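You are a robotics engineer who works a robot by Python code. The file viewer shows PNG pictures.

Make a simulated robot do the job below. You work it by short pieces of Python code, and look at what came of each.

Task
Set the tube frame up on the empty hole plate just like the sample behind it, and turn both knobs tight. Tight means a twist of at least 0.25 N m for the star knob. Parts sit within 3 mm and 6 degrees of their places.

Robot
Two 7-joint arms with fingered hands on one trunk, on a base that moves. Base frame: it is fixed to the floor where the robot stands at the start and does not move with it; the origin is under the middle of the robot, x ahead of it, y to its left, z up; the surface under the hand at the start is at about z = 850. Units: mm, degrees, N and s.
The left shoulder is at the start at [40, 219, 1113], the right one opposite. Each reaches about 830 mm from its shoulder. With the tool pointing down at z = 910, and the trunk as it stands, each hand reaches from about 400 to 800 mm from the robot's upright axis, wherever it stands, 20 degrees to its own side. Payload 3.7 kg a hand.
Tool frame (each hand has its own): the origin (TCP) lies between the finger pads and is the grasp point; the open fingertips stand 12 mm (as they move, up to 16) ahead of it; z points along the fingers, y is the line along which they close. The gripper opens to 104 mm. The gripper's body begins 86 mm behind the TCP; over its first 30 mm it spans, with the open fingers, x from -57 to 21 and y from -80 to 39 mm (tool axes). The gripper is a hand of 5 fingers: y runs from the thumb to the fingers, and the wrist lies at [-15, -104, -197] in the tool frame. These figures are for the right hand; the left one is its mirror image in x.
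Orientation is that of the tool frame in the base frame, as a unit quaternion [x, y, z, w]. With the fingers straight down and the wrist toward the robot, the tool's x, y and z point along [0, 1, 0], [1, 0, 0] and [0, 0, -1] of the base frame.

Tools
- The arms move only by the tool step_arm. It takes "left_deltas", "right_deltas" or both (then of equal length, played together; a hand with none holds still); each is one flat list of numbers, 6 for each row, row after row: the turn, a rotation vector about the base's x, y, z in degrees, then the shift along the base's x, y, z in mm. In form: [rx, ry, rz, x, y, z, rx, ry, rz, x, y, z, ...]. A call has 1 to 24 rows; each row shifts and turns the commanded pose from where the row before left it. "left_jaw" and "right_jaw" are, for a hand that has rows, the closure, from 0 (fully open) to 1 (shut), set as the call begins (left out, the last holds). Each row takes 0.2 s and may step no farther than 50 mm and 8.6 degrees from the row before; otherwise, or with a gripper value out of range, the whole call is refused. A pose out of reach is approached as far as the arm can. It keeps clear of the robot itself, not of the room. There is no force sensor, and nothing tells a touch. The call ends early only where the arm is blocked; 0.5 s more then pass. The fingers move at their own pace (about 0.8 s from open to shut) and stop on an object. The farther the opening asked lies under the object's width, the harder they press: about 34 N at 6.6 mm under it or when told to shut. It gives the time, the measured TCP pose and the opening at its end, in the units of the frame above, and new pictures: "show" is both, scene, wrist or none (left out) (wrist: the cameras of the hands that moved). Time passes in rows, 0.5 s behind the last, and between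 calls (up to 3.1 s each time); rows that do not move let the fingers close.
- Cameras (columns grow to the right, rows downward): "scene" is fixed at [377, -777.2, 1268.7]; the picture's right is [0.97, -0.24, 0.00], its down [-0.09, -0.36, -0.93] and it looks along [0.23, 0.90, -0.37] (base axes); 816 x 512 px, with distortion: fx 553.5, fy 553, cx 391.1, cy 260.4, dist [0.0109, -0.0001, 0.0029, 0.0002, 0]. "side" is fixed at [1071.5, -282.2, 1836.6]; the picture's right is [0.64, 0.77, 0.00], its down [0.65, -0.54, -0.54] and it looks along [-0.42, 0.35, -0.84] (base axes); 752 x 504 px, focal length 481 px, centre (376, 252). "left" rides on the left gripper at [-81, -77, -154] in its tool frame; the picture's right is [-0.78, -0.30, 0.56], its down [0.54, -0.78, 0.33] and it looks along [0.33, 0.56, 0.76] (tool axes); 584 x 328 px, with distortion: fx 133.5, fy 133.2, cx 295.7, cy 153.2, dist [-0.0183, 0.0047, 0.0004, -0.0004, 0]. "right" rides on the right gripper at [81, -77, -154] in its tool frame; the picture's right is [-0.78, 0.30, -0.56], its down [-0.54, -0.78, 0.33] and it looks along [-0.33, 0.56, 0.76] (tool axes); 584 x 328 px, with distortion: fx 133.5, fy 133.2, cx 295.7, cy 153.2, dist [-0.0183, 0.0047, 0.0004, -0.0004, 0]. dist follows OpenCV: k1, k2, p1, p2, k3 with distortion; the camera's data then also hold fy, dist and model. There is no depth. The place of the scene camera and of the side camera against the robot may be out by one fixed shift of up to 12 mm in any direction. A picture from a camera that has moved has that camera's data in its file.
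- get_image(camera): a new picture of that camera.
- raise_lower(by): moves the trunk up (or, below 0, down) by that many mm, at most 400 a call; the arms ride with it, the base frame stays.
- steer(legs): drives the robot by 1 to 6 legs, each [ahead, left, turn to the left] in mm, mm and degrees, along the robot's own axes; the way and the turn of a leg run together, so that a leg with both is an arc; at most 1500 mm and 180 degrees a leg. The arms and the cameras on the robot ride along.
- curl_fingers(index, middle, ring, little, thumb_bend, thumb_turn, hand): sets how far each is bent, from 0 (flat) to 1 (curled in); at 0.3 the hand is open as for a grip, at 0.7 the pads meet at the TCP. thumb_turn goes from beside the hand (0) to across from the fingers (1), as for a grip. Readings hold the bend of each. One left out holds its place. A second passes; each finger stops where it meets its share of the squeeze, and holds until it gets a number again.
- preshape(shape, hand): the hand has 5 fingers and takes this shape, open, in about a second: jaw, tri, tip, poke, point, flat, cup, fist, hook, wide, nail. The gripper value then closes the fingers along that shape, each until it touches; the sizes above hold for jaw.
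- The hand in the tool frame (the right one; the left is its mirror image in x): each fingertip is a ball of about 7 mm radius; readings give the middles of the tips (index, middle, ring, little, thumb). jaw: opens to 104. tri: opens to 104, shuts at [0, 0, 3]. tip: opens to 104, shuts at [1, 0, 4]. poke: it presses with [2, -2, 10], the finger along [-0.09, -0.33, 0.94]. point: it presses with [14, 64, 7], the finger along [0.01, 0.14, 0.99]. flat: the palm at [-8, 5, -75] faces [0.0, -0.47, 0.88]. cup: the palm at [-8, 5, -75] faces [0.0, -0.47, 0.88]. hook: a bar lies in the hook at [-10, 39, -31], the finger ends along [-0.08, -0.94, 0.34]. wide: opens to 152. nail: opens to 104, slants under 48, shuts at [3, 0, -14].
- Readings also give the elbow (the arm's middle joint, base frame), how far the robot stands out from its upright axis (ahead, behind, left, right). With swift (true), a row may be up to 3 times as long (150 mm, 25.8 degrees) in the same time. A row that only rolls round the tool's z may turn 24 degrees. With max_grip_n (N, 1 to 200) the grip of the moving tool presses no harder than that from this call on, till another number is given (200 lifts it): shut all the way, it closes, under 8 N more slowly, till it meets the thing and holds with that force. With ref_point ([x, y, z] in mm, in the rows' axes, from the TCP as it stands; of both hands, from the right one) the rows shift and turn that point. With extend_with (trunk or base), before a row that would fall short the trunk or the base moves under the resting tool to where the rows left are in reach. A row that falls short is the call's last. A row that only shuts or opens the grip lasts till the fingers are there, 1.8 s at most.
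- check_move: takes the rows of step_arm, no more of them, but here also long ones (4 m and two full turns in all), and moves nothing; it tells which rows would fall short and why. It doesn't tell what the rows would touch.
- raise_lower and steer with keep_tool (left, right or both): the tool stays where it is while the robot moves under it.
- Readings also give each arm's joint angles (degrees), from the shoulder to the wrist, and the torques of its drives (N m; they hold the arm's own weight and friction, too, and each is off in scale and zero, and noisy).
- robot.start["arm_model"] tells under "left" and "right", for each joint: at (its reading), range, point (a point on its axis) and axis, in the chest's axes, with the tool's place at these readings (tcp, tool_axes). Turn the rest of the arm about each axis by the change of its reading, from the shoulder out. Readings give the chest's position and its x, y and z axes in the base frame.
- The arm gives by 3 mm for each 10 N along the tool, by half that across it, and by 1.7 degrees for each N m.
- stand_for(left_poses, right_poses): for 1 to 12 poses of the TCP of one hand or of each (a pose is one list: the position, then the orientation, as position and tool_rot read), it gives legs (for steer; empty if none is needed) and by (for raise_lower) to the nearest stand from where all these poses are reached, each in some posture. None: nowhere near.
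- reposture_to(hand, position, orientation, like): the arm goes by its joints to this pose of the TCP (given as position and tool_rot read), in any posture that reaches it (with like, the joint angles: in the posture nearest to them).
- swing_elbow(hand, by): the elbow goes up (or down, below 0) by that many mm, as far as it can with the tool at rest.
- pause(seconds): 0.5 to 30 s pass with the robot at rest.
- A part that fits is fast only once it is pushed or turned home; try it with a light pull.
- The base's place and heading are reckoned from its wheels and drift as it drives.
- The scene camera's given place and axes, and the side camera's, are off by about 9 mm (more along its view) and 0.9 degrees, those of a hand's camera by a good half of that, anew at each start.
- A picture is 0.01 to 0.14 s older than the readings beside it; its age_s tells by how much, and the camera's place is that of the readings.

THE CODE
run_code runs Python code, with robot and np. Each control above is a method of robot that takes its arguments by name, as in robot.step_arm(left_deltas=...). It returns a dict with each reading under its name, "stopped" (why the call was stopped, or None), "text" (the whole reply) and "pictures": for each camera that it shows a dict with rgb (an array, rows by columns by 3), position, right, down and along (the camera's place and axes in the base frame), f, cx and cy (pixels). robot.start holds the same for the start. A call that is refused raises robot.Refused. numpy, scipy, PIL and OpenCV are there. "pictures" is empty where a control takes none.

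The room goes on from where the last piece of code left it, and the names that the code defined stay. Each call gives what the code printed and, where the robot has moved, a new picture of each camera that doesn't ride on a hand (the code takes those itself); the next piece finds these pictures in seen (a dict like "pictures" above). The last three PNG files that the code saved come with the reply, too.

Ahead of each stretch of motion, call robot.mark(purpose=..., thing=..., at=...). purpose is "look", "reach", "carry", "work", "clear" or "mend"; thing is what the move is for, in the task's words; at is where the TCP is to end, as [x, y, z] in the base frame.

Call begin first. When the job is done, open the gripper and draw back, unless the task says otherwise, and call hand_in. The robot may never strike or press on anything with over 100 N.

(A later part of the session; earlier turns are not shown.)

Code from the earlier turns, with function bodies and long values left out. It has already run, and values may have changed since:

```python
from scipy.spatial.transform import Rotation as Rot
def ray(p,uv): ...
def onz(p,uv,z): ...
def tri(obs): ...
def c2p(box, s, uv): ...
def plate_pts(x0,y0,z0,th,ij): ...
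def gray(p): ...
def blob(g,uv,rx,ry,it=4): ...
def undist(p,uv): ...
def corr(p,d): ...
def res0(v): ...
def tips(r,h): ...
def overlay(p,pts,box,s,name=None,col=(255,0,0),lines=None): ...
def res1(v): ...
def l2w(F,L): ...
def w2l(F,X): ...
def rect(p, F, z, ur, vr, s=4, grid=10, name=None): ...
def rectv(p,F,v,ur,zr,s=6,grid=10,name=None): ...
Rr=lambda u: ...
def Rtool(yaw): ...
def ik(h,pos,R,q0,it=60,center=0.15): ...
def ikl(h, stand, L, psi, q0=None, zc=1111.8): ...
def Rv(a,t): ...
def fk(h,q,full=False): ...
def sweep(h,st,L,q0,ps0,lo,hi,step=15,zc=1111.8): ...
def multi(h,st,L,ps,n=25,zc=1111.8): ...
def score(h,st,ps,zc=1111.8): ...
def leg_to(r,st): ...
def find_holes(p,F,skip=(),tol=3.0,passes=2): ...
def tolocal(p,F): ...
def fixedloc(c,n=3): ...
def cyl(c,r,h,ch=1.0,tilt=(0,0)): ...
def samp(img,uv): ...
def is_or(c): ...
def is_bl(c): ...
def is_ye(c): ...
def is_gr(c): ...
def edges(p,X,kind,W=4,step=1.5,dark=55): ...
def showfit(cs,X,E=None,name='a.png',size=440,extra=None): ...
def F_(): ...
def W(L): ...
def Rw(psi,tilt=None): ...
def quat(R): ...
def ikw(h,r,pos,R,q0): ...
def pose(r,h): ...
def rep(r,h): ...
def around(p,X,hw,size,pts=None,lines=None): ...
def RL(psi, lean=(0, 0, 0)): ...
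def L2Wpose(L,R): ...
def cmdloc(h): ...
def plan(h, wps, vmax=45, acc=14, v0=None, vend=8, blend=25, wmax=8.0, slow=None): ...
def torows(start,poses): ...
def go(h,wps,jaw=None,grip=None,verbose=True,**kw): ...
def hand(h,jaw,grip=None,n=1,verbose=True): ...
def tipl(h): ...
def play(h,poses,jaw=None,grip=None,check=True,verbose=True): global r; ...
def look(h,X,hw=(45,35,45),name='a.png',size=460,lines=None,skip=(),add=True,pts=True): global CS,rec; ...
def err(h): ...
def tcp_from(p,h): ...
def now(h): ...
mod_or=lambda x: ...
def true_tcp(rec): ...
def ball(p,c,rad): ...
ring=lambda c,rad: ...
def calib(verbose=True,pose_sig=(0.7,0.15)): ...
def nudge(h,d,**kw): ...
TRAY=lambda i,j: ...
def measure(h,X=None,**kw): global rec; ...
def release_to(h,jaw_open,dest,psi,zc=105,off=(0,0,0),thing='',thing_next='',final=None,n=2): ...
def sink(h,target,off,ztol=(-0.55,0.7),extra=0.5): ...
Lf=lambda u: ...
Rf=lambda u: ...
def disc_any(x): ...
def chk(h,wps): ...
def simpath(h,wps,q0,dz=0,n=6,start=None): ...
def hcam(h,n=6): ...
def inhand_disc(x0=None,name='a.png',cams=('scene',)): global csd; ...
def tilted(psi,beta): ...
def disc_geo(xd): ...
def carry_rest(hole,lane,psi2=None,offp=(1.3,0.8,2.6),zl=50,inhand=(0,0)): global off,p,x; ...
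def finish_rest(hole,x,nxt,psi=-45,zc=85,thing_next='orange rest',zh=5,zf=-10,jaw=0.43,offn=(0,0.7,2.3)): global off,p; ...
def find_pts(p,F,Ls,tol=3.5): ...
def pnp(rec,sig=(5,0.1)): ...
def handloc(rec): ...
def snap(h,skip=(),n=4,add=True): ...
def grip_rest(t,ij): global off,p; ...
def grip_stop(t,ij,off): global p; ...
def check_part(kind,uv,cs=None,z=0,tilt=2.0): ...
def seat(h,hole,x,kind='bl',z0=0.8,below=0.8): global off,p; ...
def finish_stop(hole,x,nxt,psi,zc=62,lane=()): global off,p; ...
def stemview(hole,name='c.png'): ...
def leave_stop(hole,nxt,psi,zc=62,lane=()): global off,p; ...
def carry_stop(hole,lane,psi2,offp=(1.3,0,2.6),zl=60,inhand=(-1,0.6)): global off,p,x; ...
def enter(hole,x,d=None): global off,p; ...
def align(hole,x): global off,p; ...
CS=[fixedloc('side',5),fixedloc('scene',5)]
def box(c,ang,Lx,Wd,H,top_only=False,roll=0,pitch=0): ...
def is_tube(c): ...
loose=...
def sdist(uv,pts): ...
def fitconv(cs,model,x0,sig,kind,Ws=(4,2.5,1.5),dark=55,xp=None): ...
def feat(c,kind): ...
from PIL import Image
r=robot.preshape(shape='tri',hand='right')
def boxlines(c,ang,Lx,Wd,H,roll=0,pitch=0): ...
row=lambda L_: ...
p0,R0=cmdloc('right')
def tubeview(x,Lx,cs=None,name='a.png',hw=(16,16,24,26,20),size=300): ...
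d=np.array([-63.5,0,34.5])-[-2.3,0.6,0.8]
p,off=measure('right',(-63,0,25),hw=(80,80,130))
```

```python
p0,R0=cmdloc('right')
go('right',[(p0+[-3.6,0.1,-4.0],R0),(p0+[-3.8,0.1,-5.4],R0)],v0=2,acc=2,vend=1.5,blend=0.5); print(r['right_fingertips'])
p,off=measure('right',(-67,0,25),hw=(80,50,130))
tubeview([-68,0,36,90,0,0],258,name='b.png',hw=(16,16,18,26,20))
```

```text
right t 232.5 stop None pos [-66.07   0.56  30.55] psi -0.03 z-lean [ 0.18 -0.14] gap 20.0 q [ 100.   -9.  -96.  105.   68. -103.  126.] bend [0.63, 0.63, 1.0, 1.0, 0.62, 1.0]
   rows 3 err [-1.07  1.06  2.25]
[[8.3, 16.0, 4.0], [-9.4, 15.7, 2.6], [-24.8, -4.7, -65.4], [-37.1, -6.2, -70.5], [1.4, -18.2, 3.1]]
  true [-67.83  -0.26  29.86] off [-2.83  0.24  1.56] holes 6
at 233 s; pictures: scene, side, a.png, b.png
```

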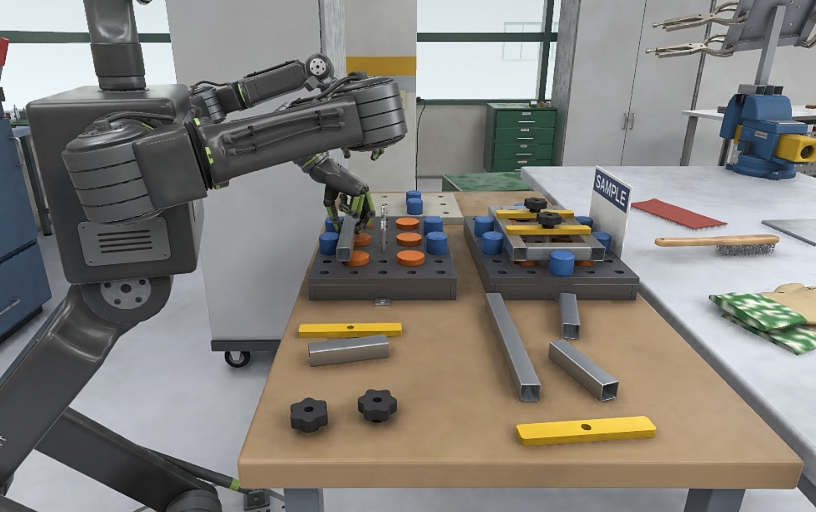

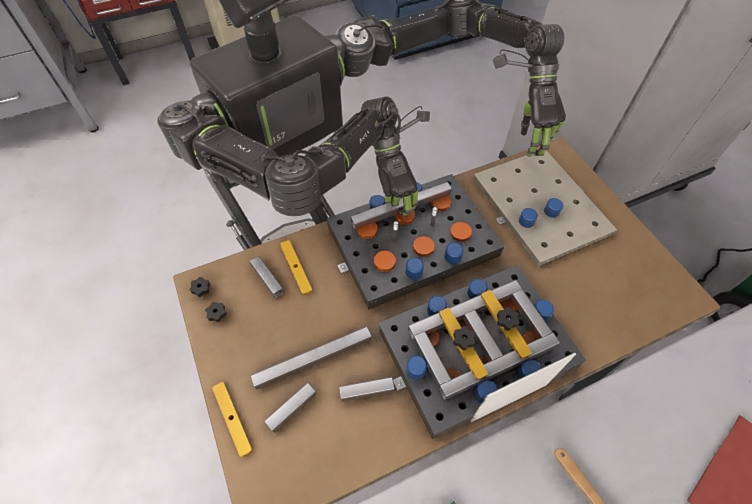

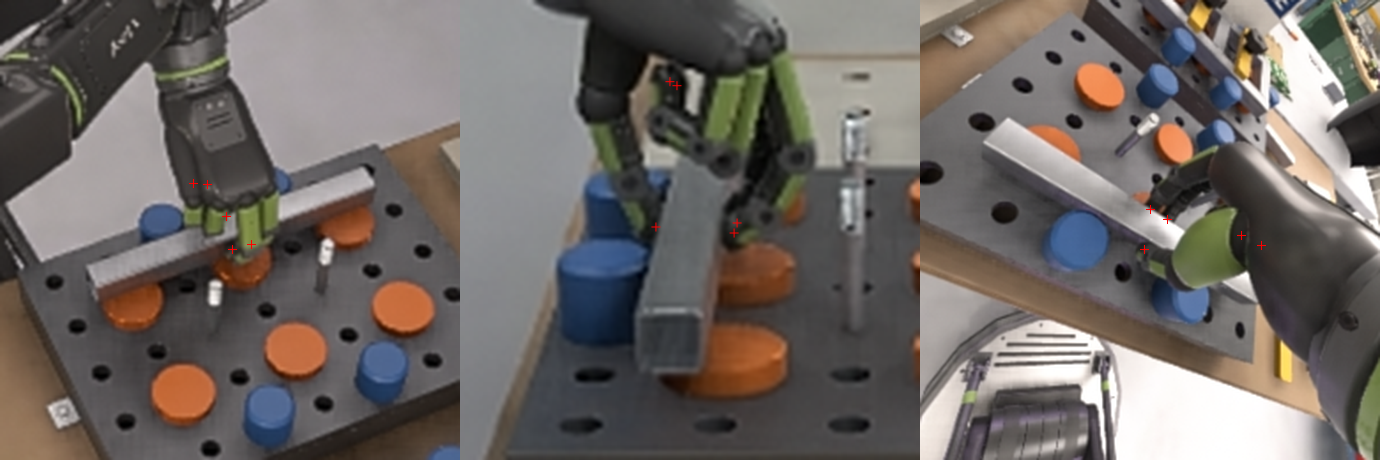

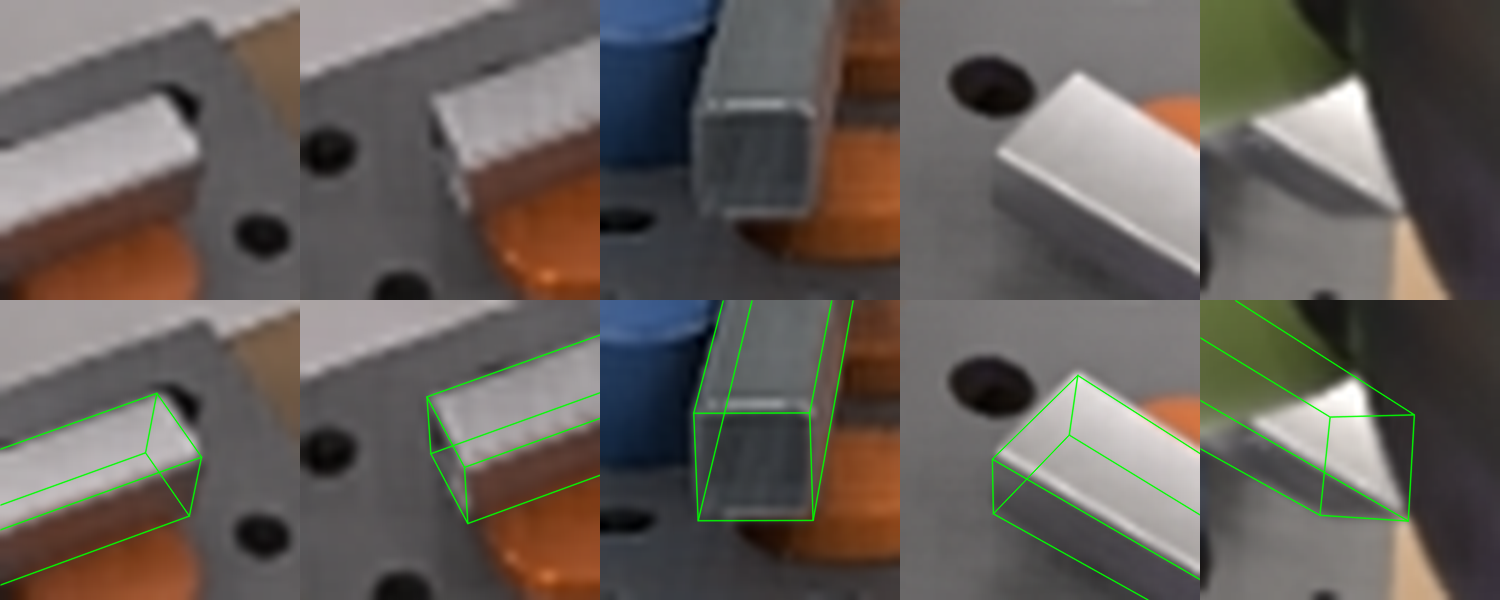

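```python
q=fixedloc('scene',8); q['rgb']=np.clip((q['rgb'].astype(float)-10)*1.6,0,255).astype(np.uint8)
ims=[]
for u in(-68,305-67,305+67):
    ls=boxlines((u,0,36),90,258,24,24)+[ring((u+(18 if u<300 else -17),-100,12),24.6)]
    ims.append(np.vstack([around(q,(u,-129,22),16,440),around(q,(u,-129,22),16,440,None,ls)]))
Image.fromarray(np.hstack(ims)).save('a.png')
print(r['right_joint torques'])
```

```text
[11.03, 0.91, 5.58, -0.49, 0.08, -0.25, -0.09]
at 233 s; pictures: a.png
```

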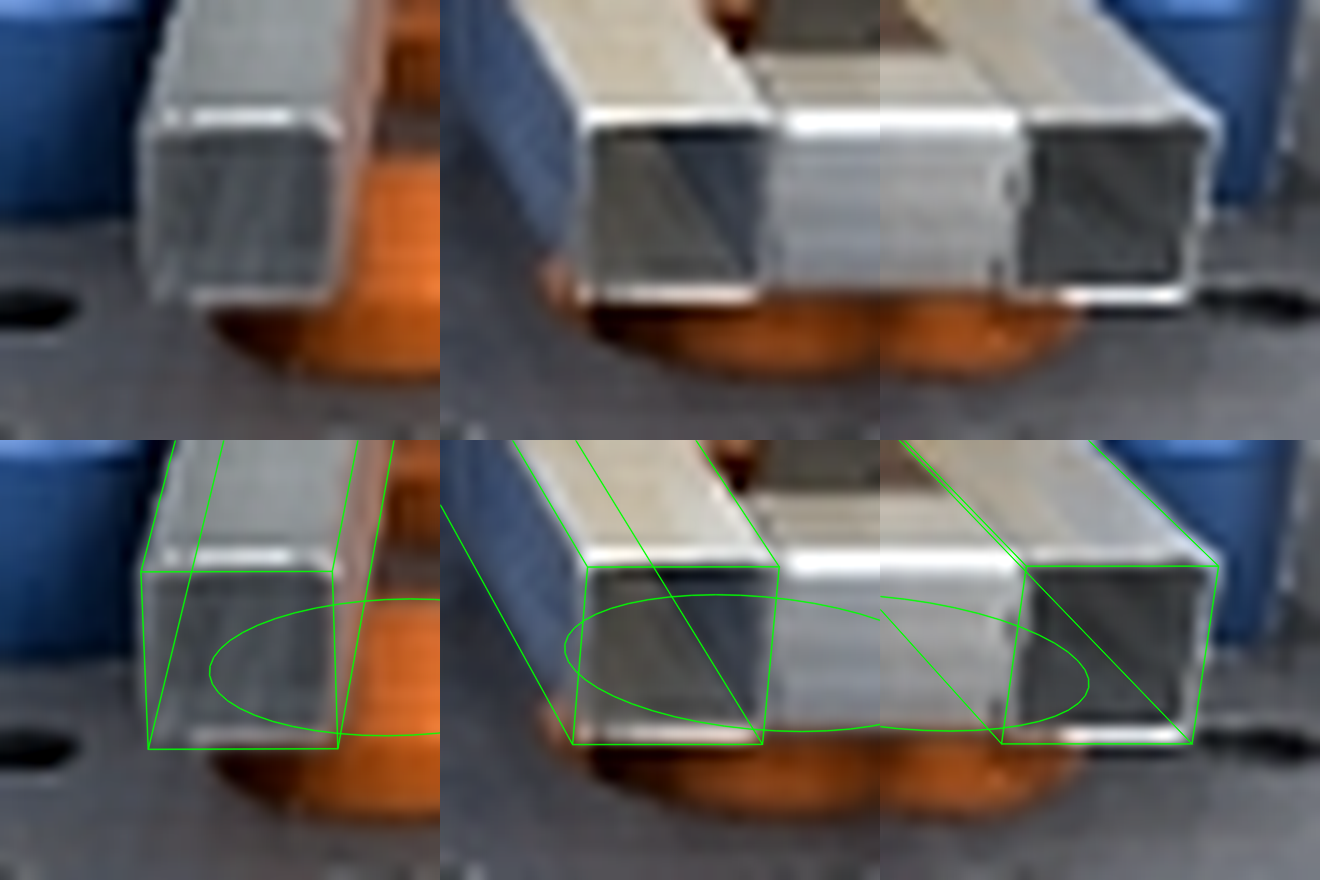

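```python
p0,R0=cmdloc('right'); robot.mark(purpose='clear',thing='long tube',at=W(p0+[0,0,55]).tolist())
hand('right',0.52)
t=loose['L2']; robot.mark(purpose='reach',thing='long tube',at=W((t[0],t[1],-24)).tolist())
d=np.array([t[0],t[1]-0.4,-24.5])-[-2.8,0.6,0.5]; R1=RL(t[2]-90)
go('right',[((p0[0],p0[1],100),R0),((60,-165,100),R0),((d[0],d[1],50),R1),(d,R1)],v0=7,acc=11,vend=4,blend=32)
p,off=measure('right',(t[0],t[1],-20),hw=(40,50,60))
tubeview([t[0],t[1],-16.2,t[2],0,0],258,name='b.png')
```

```text
right t 234.0 stop None pos [-66.24   0.    29.75] psi -0.03 z-lean [ 0.02 -0.16] gap 50.6 q [ 100.   -9.  -97.  105.   68. -103.  126.] bend [0.51, 0.51, 0.96, 0.97, 0.5, 1.0]
   rows 1 err [-1.24  0.5   1.45]
right t 237.7 stop None pos [ 184.43 -328.21  -25.95] psi -0.03 z-lean [ 0.02 -0.16] gap 50.6 q [  95.   57. -107.  111.   50.  -67.   81.] bend [0.51, 0.51, 0.95, 0.96, 0.5, 1.0]
   rows 16 err [-1.43  0.73 -0.95]
  true [ 183.13 -329.54  -25.22] off [-2.72 -0.61 -0.22] holes 0
at 238 s; pictures: scene, side, a.png, b.png
```

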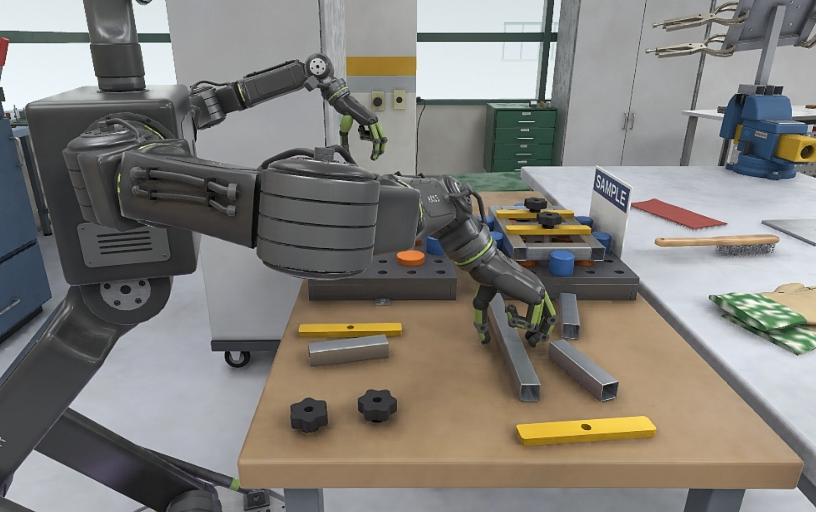

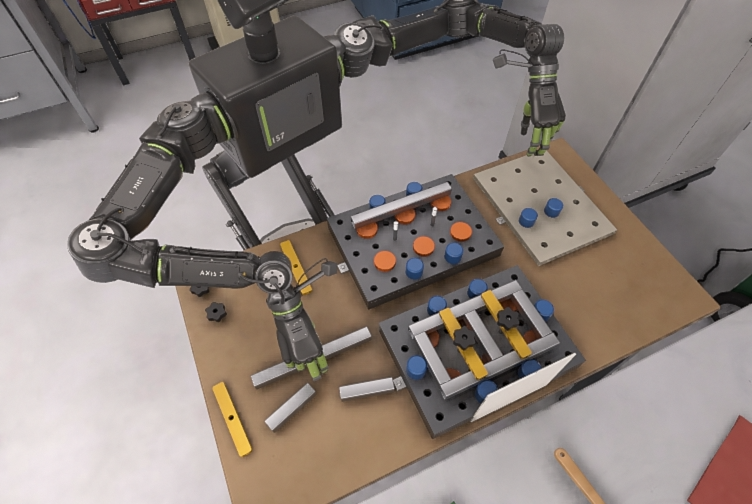

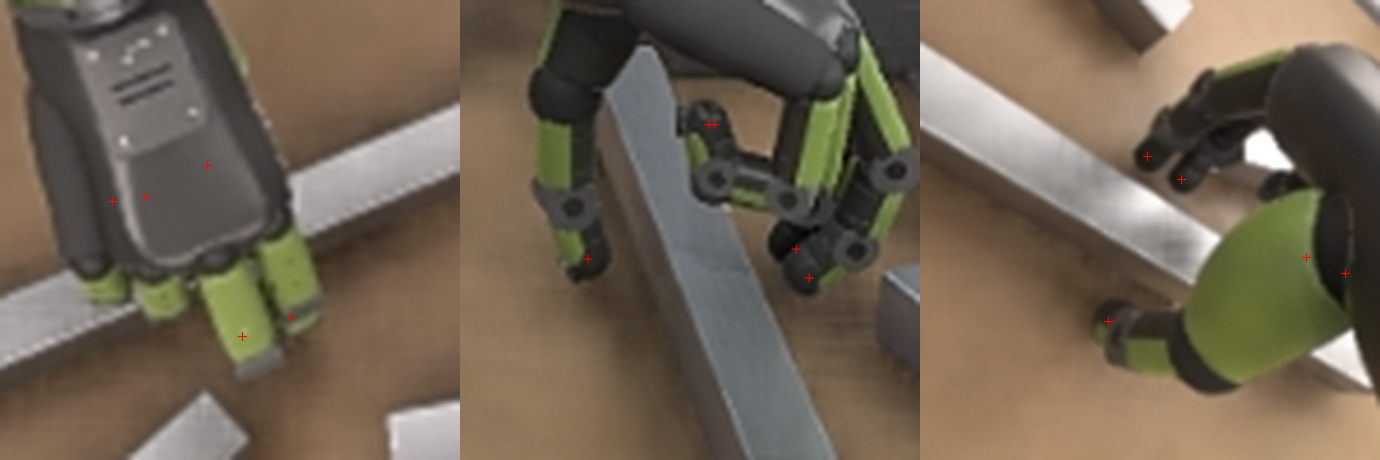

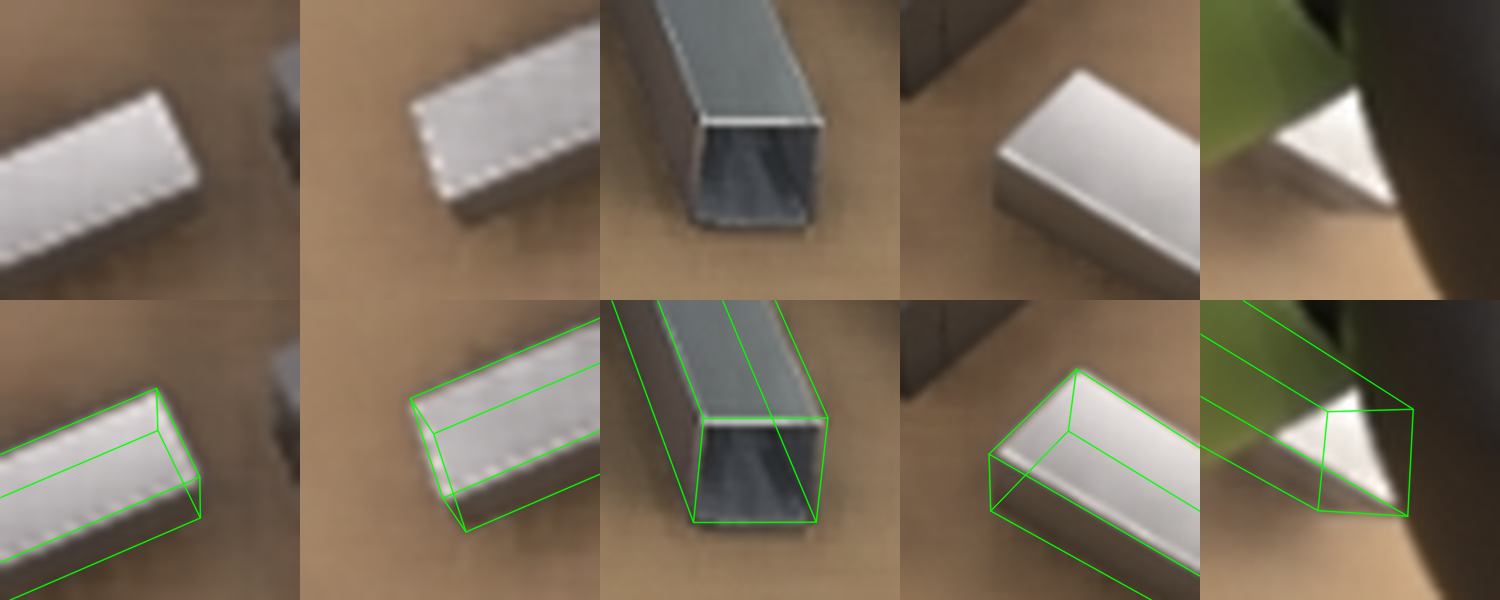

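```python
hand('right',1.0,grip=16,n=4); print(r['right_fingertips'])
assert 17<r['right_finger_gap']<25
robot.mark(purpose='carry',thing='long tube',at=W((67,0,28)).tolist())
p0,R0=cmdloc('right'); d=np.array([63.8,-0.6,32.6])-[-3.2,0.1,0.1]
go('right',[((p0[0],p0[1],66),R0),((d[0]+8,-190,66),RL(0)),((d[0],d[1],66),RL(0)),(d,RL(0))],v0=3,acc=8,vmax=40,vend=3,blend=28); print(r['right_fingertips'])
p,off=measure('right',(63,0,25),hw=(80,80,130))
tubeview([p[0],p[1]+0.7,p[2]+8.8,90,0,0],258,name='b.png',hw=(16,16,18,26,20))
```

```text
right t 240.0 stop None pos [ 183.58 -329.35  -25.65] psi -0.03 z-lean [ 0.02 -0.16] gap 20.6 q [  95.   57. -107.  111.   50.  -67.   81.] bend [0.64, 0.64, 1.0, 1.0, 0.61, 1.0]
   rows 4 err [-2.27 -0.42 -0.65]
[[8.5, 15.0, 2.9], [-8.8, 15.6, 3.9], [-25.5, -7.0, -62.4], [-36.0, -7.9, -68.1], [0.1, -18.8, 3.2]]
right t 244.1 stop None pos [63.98  0.18 32.65] psi -0.03 z-lean [ 0.02 -0.16] gap 19.6 q [ 100.   -0. -100.   90.   64.  -90.  106.] bend [0.64, 0.64, 1.0, 1.0, 0.61, 1.0]
   rows 17 err [-3.02  0.88  0.15]
[[7.6, 15.6, 3.4], [-8.8, 15.6, 3.9], [-25.0, -4.8, -66.6], [-37.0, -5.5, -71.0], [0.1, -18.8, 3.2]]
  true [63.23 -0.08 31.6 ] off [-3.77  0.62 -0.9 ] holes 7
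at 244 s; pictures: scene, side, a.png, b.png
```

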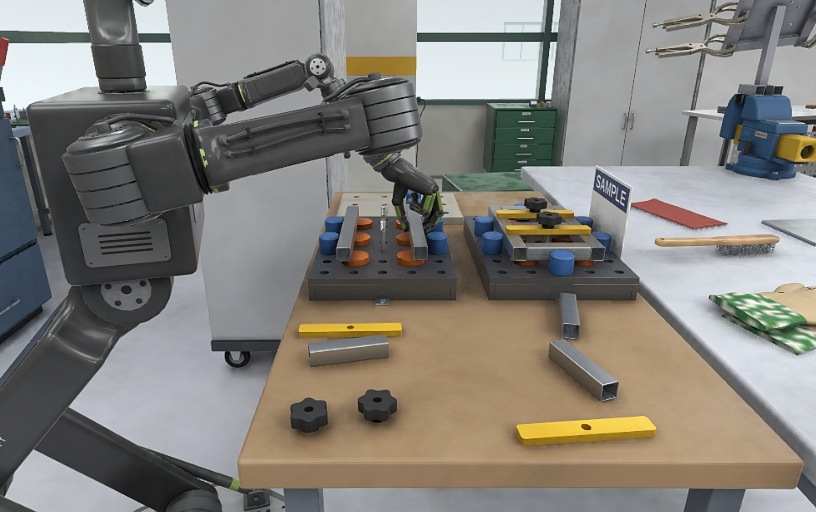

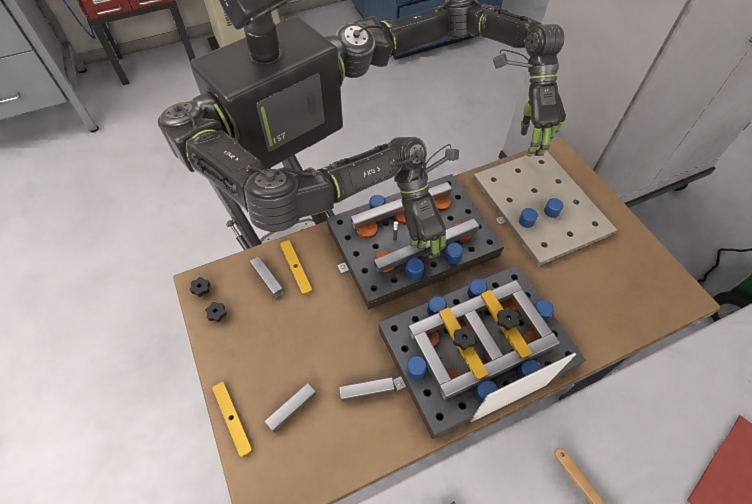

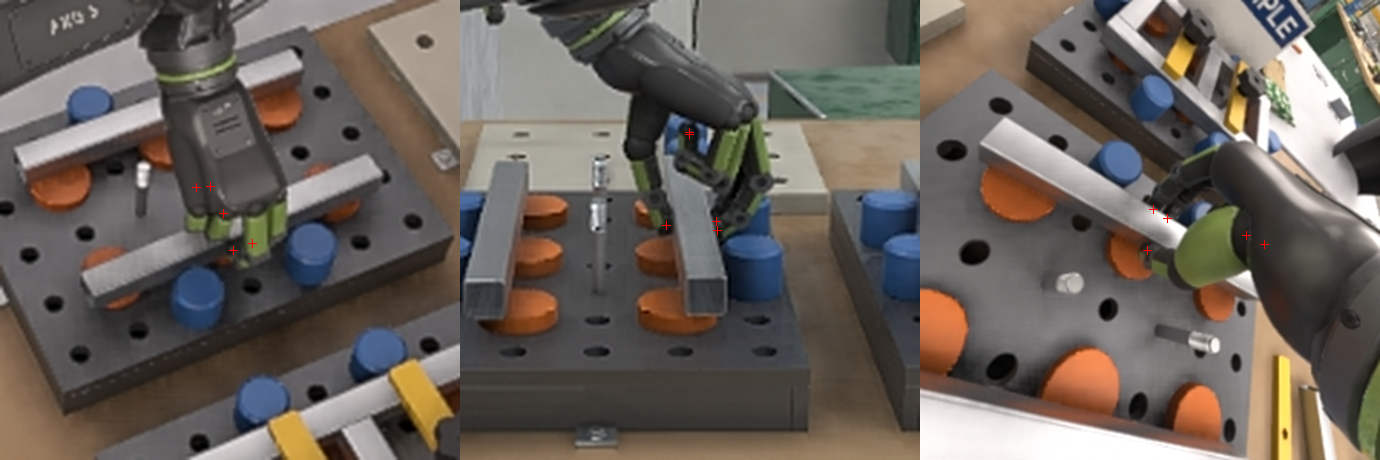

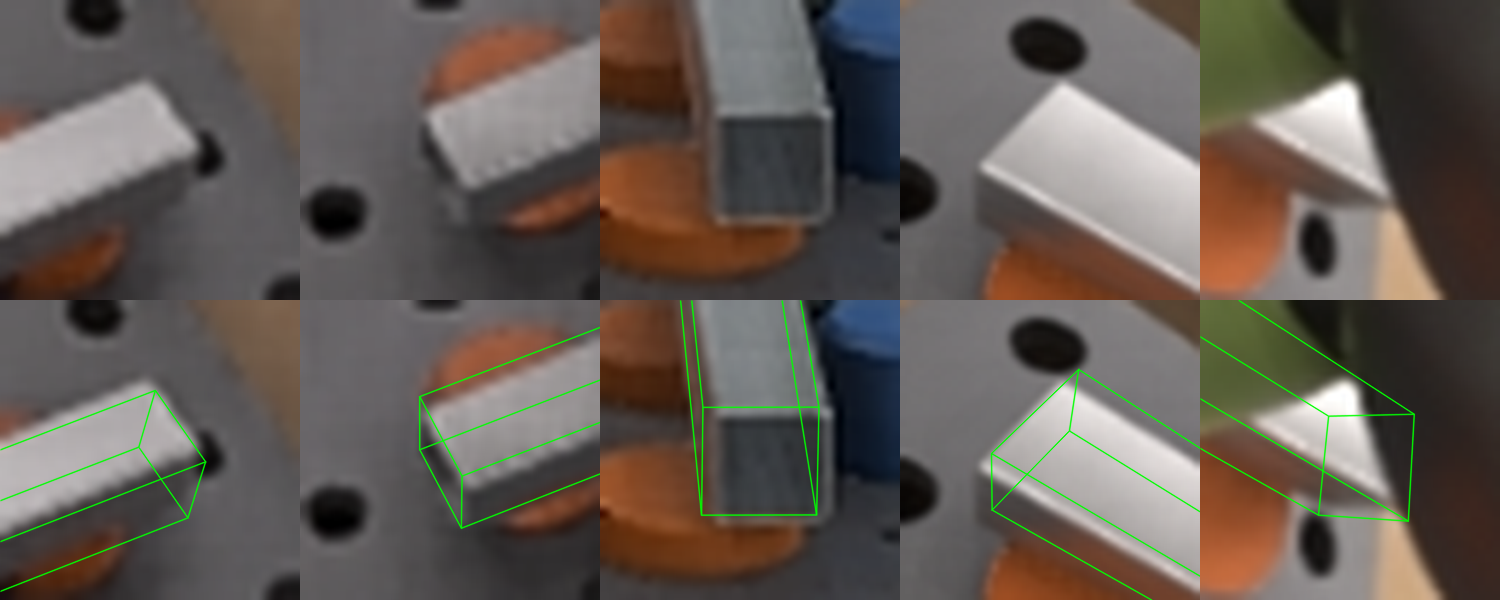

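```python
p0,R0=cmdloc('right'); R1=RL(-1.3)
go('right',[(p0+[4.9,-0.6,-3.0],R1),(p0+[5.4,-0.6,-4.6],R1)],v0=2,acc=2,vend=1.5,blend=0.5); print(r['right_fingertips'])
p,off=measure('right',(67,0,25),hw=(80,50,130))
tubeview([67.5,0,36.7,90,0,0],258,name='b.png',hw=(16,16,18,26,20))
```

```text
right t 245.0 stop None pos [69.1   0.36 29.65] psi -1.34 z-lean [-0.05 -0.25] gap 19.6 q [ 100.   -1. -100.   88.   64.  -90.  107.] bend [0.64, 0.64, 1.0, 1.0, 0.62, 1.0]
   rows 3 err [-3.3   1.66  1.75]
[[7.6, 15.6, 3.4], [-8.8, 15.6, 3.9], [-25.0, -4.8, -66.6], [-37.0, -5.5, -71.0], [-1.2, -18.2, 3.1]]
  true [68.44 -0.21 27.86] off [-3.96  1.09 -0.04] holes 7
at 245 s; pictures: scene, side, a.png, b.png
```

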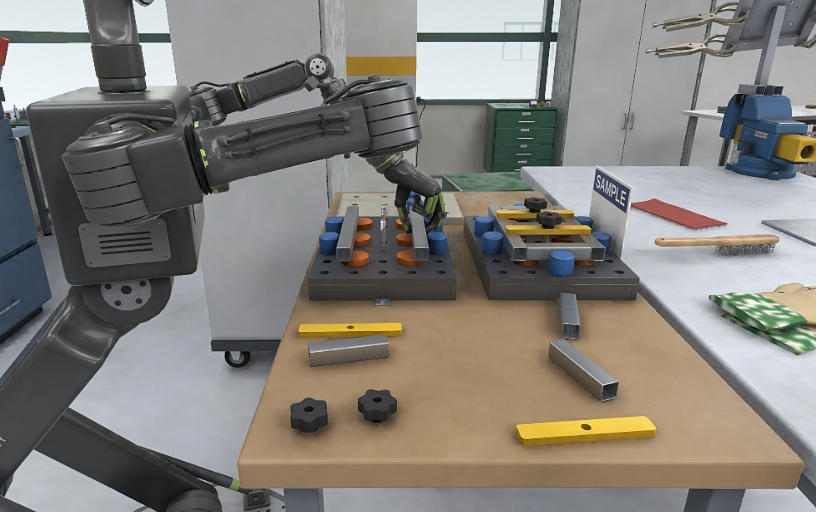

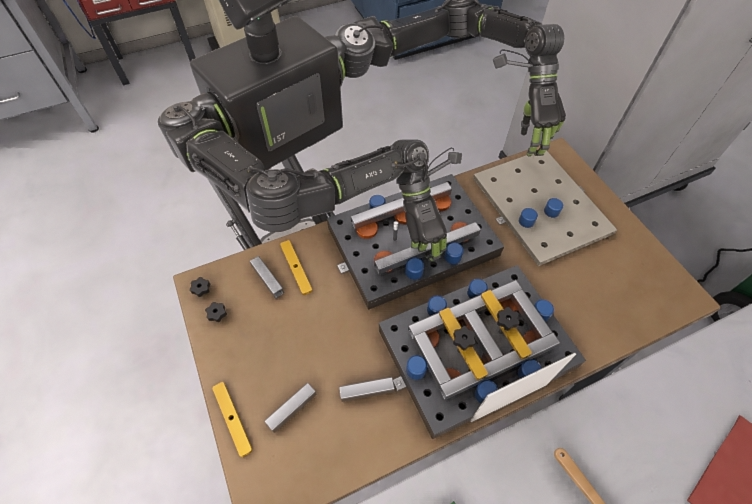

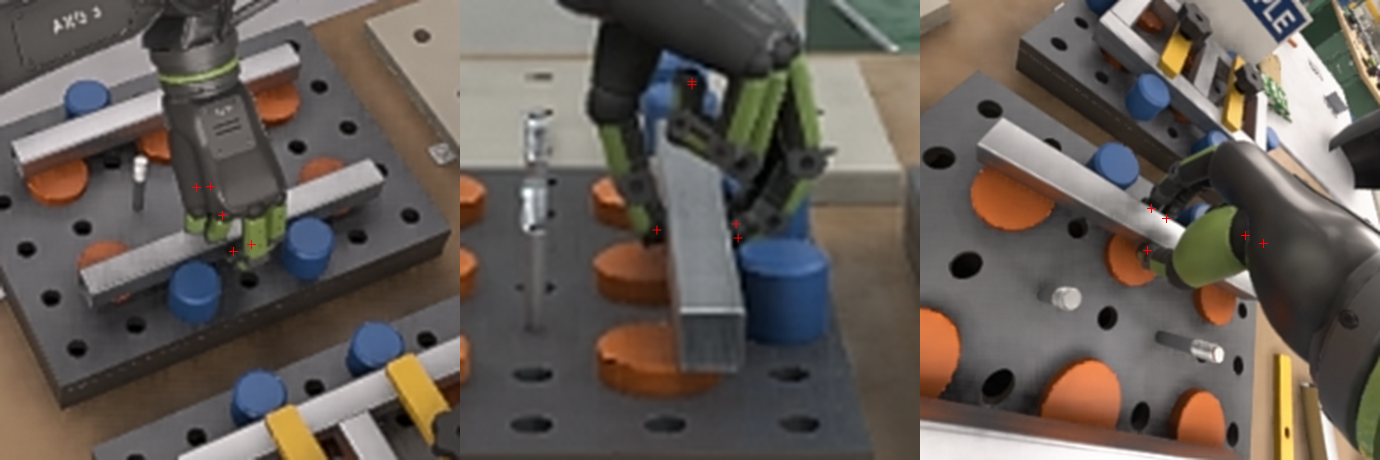

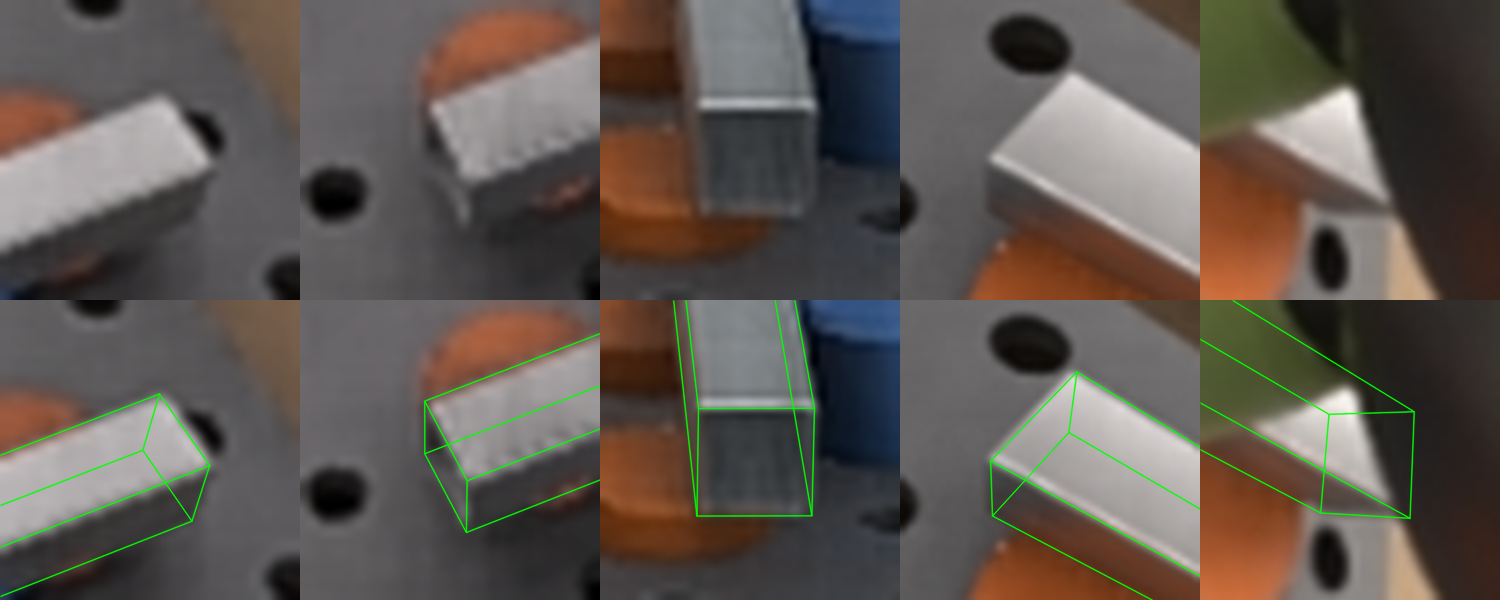

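```python
q=fixedloc('scene',8); q['rgb']=np.clip((q['rgb'].astype(float)-5)*1.7,0,255).astype(np.uint8)
Z=np.zeros(4)
def prof(q,p,v,name=None):
    F=np.array([p[0],0,p[2],0]); return rectv(q,F,v,(-80,80),(-20,110),s=5,grid=10,name=name)
imA=prof(q,p,-9)
p0,R0=cmdloc('right'); robot.mark(purpose='clear',thing='long tube',at=W(p0+[0,0,45]).tolist())
hand('right',0.58); print(r['right_fingertips'])
q=fixedloc('scene',8); q['rgb']=np.clip((q['rgb'].astype(float)-5)*1.7,0,255).astype(np.uint8)
imB=prof(q,p,-9)
Image.fromarray(np.hstack([imA,imB])).save('a.png')
```

```text
right t 246.5 stop None pos [70.85 -0.85 27.05] psi -1.34 z-lean [-0.14 -0.18] gap 43.5 q [ 100.   -1. -100.   88.   64.  -90.  107.] bend [0.54, 0.53, 0.96, 0.96, 0.53, 1.0]
   rows 1 err [-1.55  0.45 -0.85]
[[8.9, 27.6, 4.3], [-8.3, 28.8, 3.7], [-25.0, -7.0, -57.2], [-35.6, -8.0, -62.1], [-0.2, -30.4, 3.4]]
at 247 s; pictures: scene, side, a.png
```

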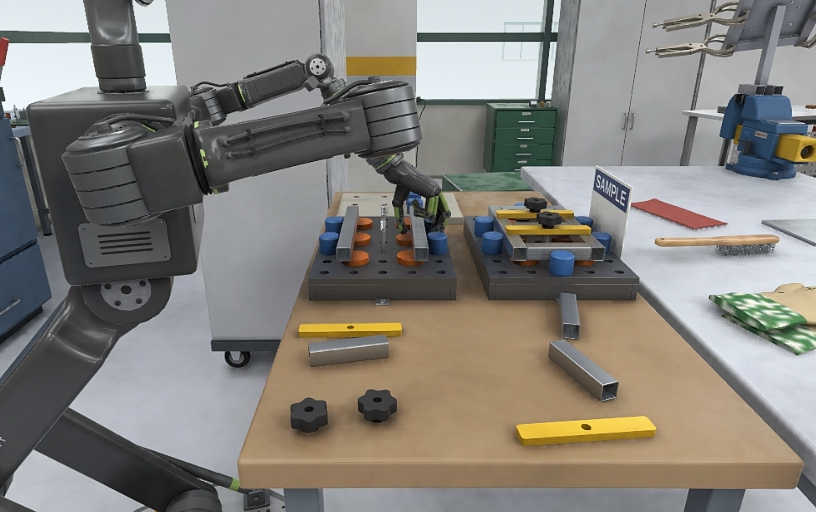

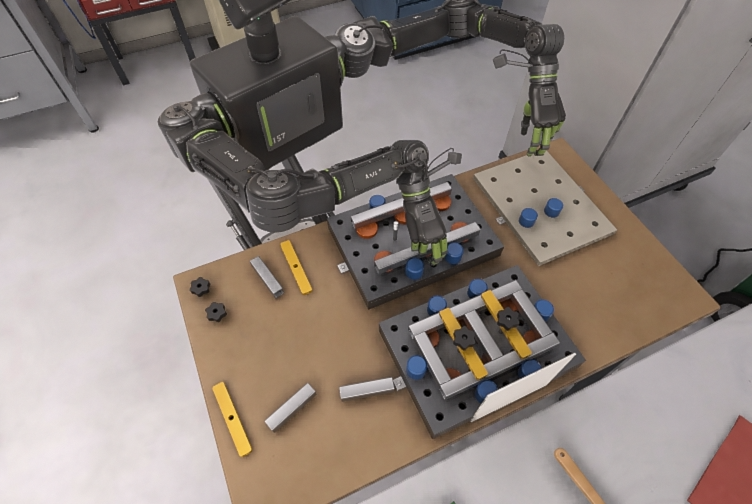

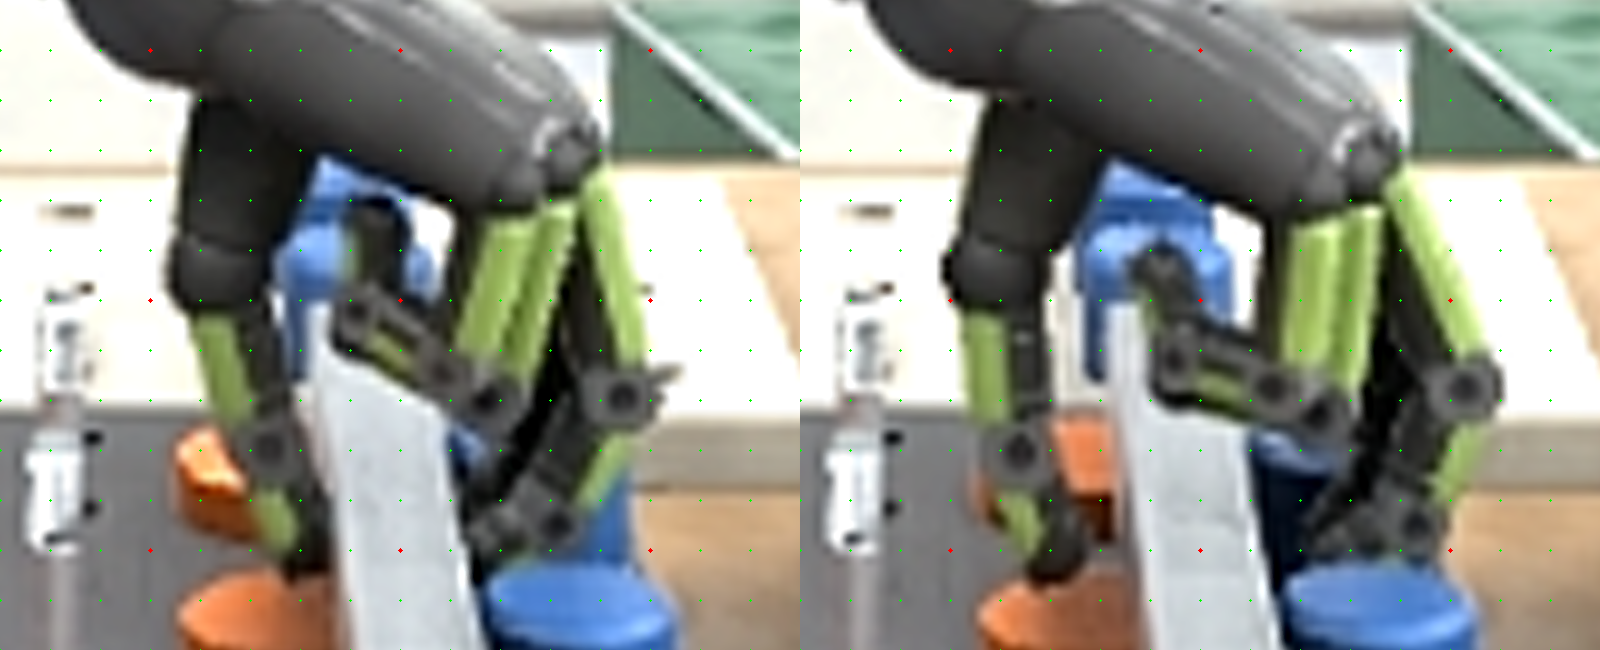

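```python
p0,R0=cmdloc('right')
t=loose['C']; robot.mark(purpose='reach',thing='short tube',at=W((t[0],t[1],-24)).tolist())
d=np.array([t[0],t[1],-24.0])-[-2.7,0.0,-0.3]; R1=RL(t[2]-90)
go('right',[((p0[0],p0[1],78),R0),((d[0],d[1],62),R1),(d,R1)],v0=7,acc=11,vend=4,blend=30)
p,off=measure('right',(t[0],t[1],-20),hw=(40,50,60))
tubeview([t[0],t[1],-16.2,t[2],0,0],108,name='b.png')
```

```text
right t 249.8 stop None pos [ 293.59 -252.18  -23.15] psi -14.06 z-lean [-0.16 -0.32] gap 43.5 q [  94.   31. -107.   75.   59.  -69.   84.] bend [0.54, 0.53, 0.95, 0.96, 0.53, 1.0]
   rows 14 err [-1.06  0.62  0.55]
  true [ 293.21 -251.4   -22.56] off [-1.44  1.4   1.14] holes 0
at 250 s; pictures: scene, side, a.png, b.png
```

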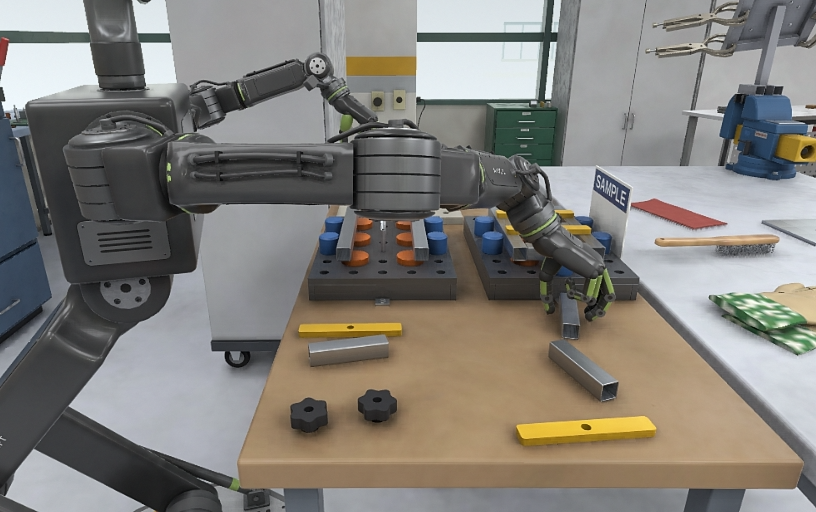

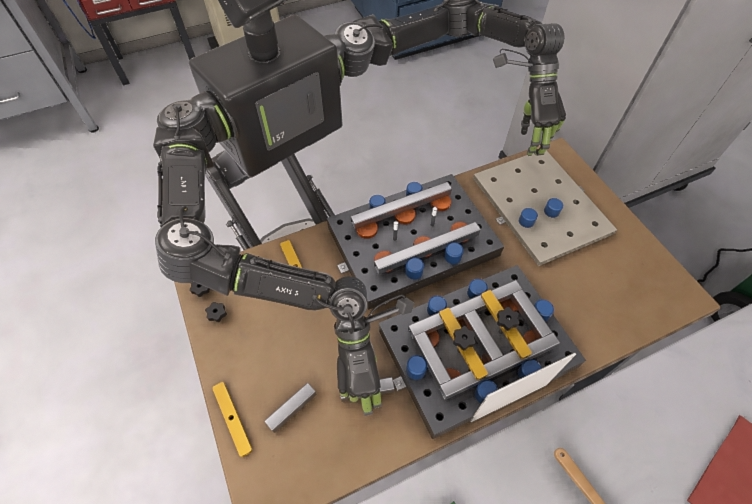

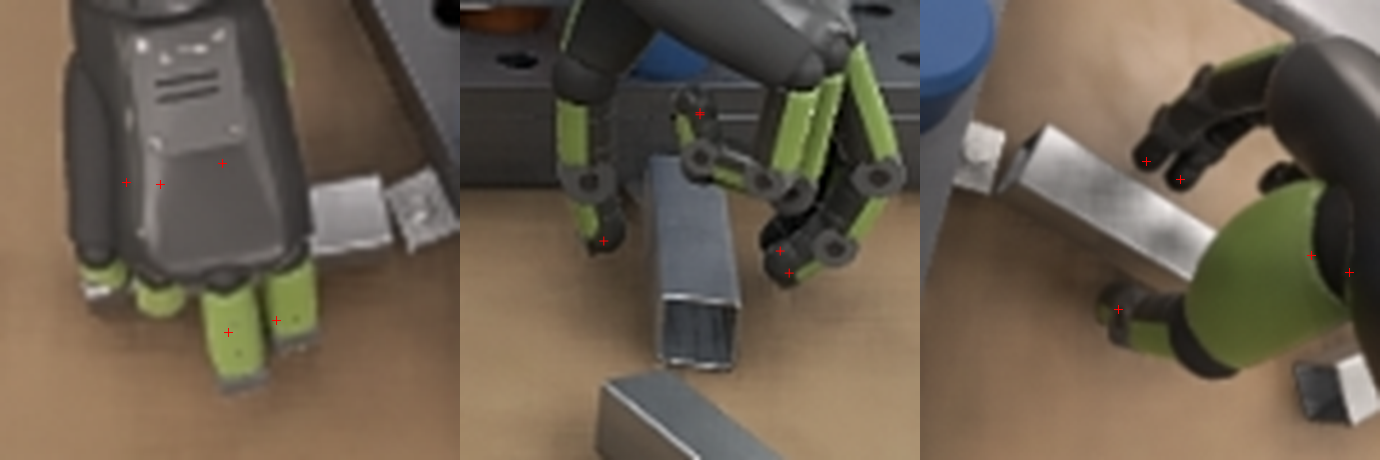

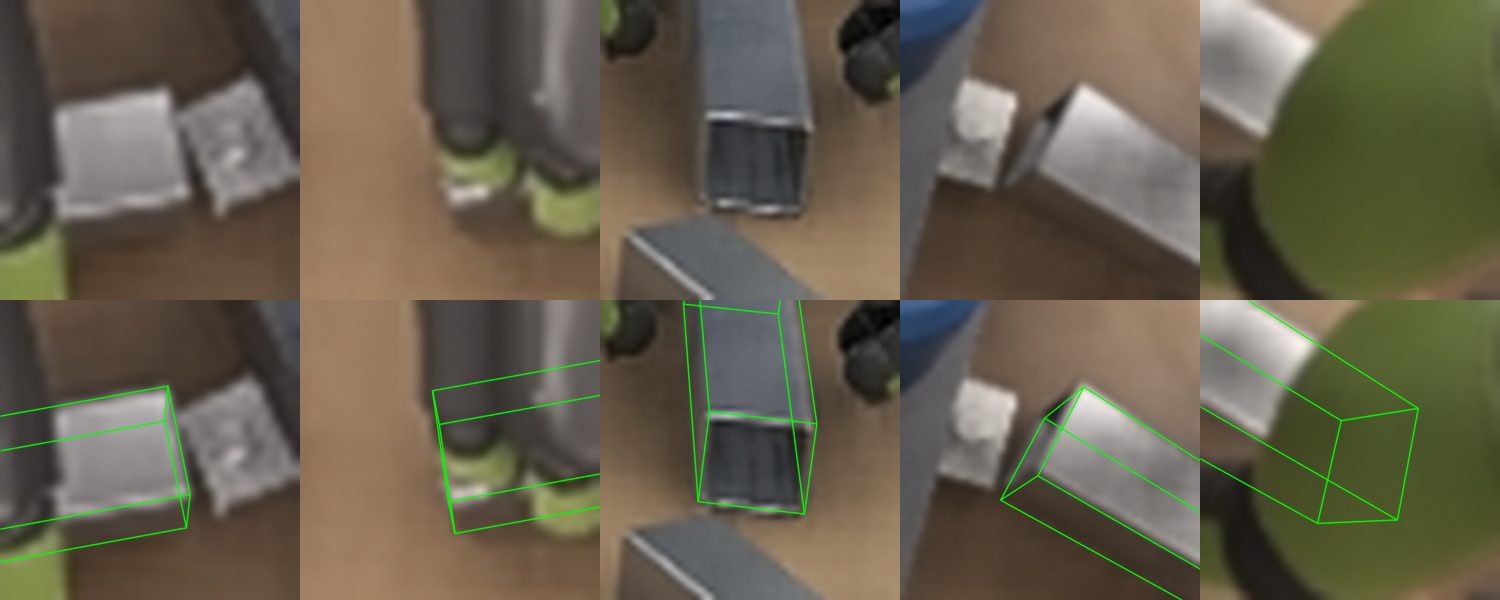

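```python
hand('right',1.0,grip=14,n=4); print(r['right_fingertips'])
assert 17<r['right_finger_gap']<25
robot.mark(purpose='carry',thing='short tube',at=W((0,116,30)).tolist())
p0,R0=cmdloc('right'); d=np.array([-1.4,116.5,58.5])-[-3.0,0.8,0.0]
wps=[((p0[0],p0[1],96),R0),((d[0],d[1],96),RL(90)),(d,RL(90))]
simpath('right',wps,r['right_joint angles'])
go('right',wps,v0=3,acc=9,vmax=42,vend=3,blend=30); print(r['right_fingertips'])
p,off=measure('right',(0,116,45),hw=(60,60,100))
```

```text
right t 251.9 stop None pos [ 293.32 -251.94  -23.05] psi -14.31 z-lean [-0.24 -0.41] gap 19.0 q [  94.   31. -107.   75.   59.  -69.   84.] bend [0.63, 0.63, 1.0, 1.0, 0.62, 1.0]
   rows 4 err [-1.33  0.86  0.65]
[[9.1, 16.6, 3.8], [-9.3, 16.7, 3.4], [-24.9, -6.7, -62.4], [-35.8, -8.0, -67.9], [0.3, -18.8, 2.3]]
[ 295. -253.   96.] q [ 97.  32. -88.  74.  59. -84.  71.] emax 0.0 min margin 30 elbow [  17. -477.  260.]
[  2. 116.  96.] q [ 91.  -5. -79.  71.  87. -64.   1.] emax 0.0 min margin 17 elbow [  -0. -276.  238.]
[  2. 116.  58.] q [ 87.  -5. -80.  72.  83. -62.   1.] emax 0.0 min margin 17 elbow [   1. -278.  213.]
right t 256.6 stop None pos [ -2.02 117.38  58.85] psi 89.87 z-lean [0.1  0.13] gap 18.7 q [ 93.  -4. -88.  73.  91. -55.   2.] bend [0.63, 0.63, 1.0, 1.0, 0.62, 1.0]
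   rows 21 err [-3.62  1.68  0.35]
[[9.1, 16.6, 3.8], [-9.3, 16.7, 3.4], [-25.4, -3.8, -65.9], [-36.6, -4.9, -71.1], [0.6, -19.1, 2.3]]
  true [ -0.92 116.85  57.72] off [-2.52  1.15 -0.78] holes 5
at 257 s; pictures: scene, side, a.png
```

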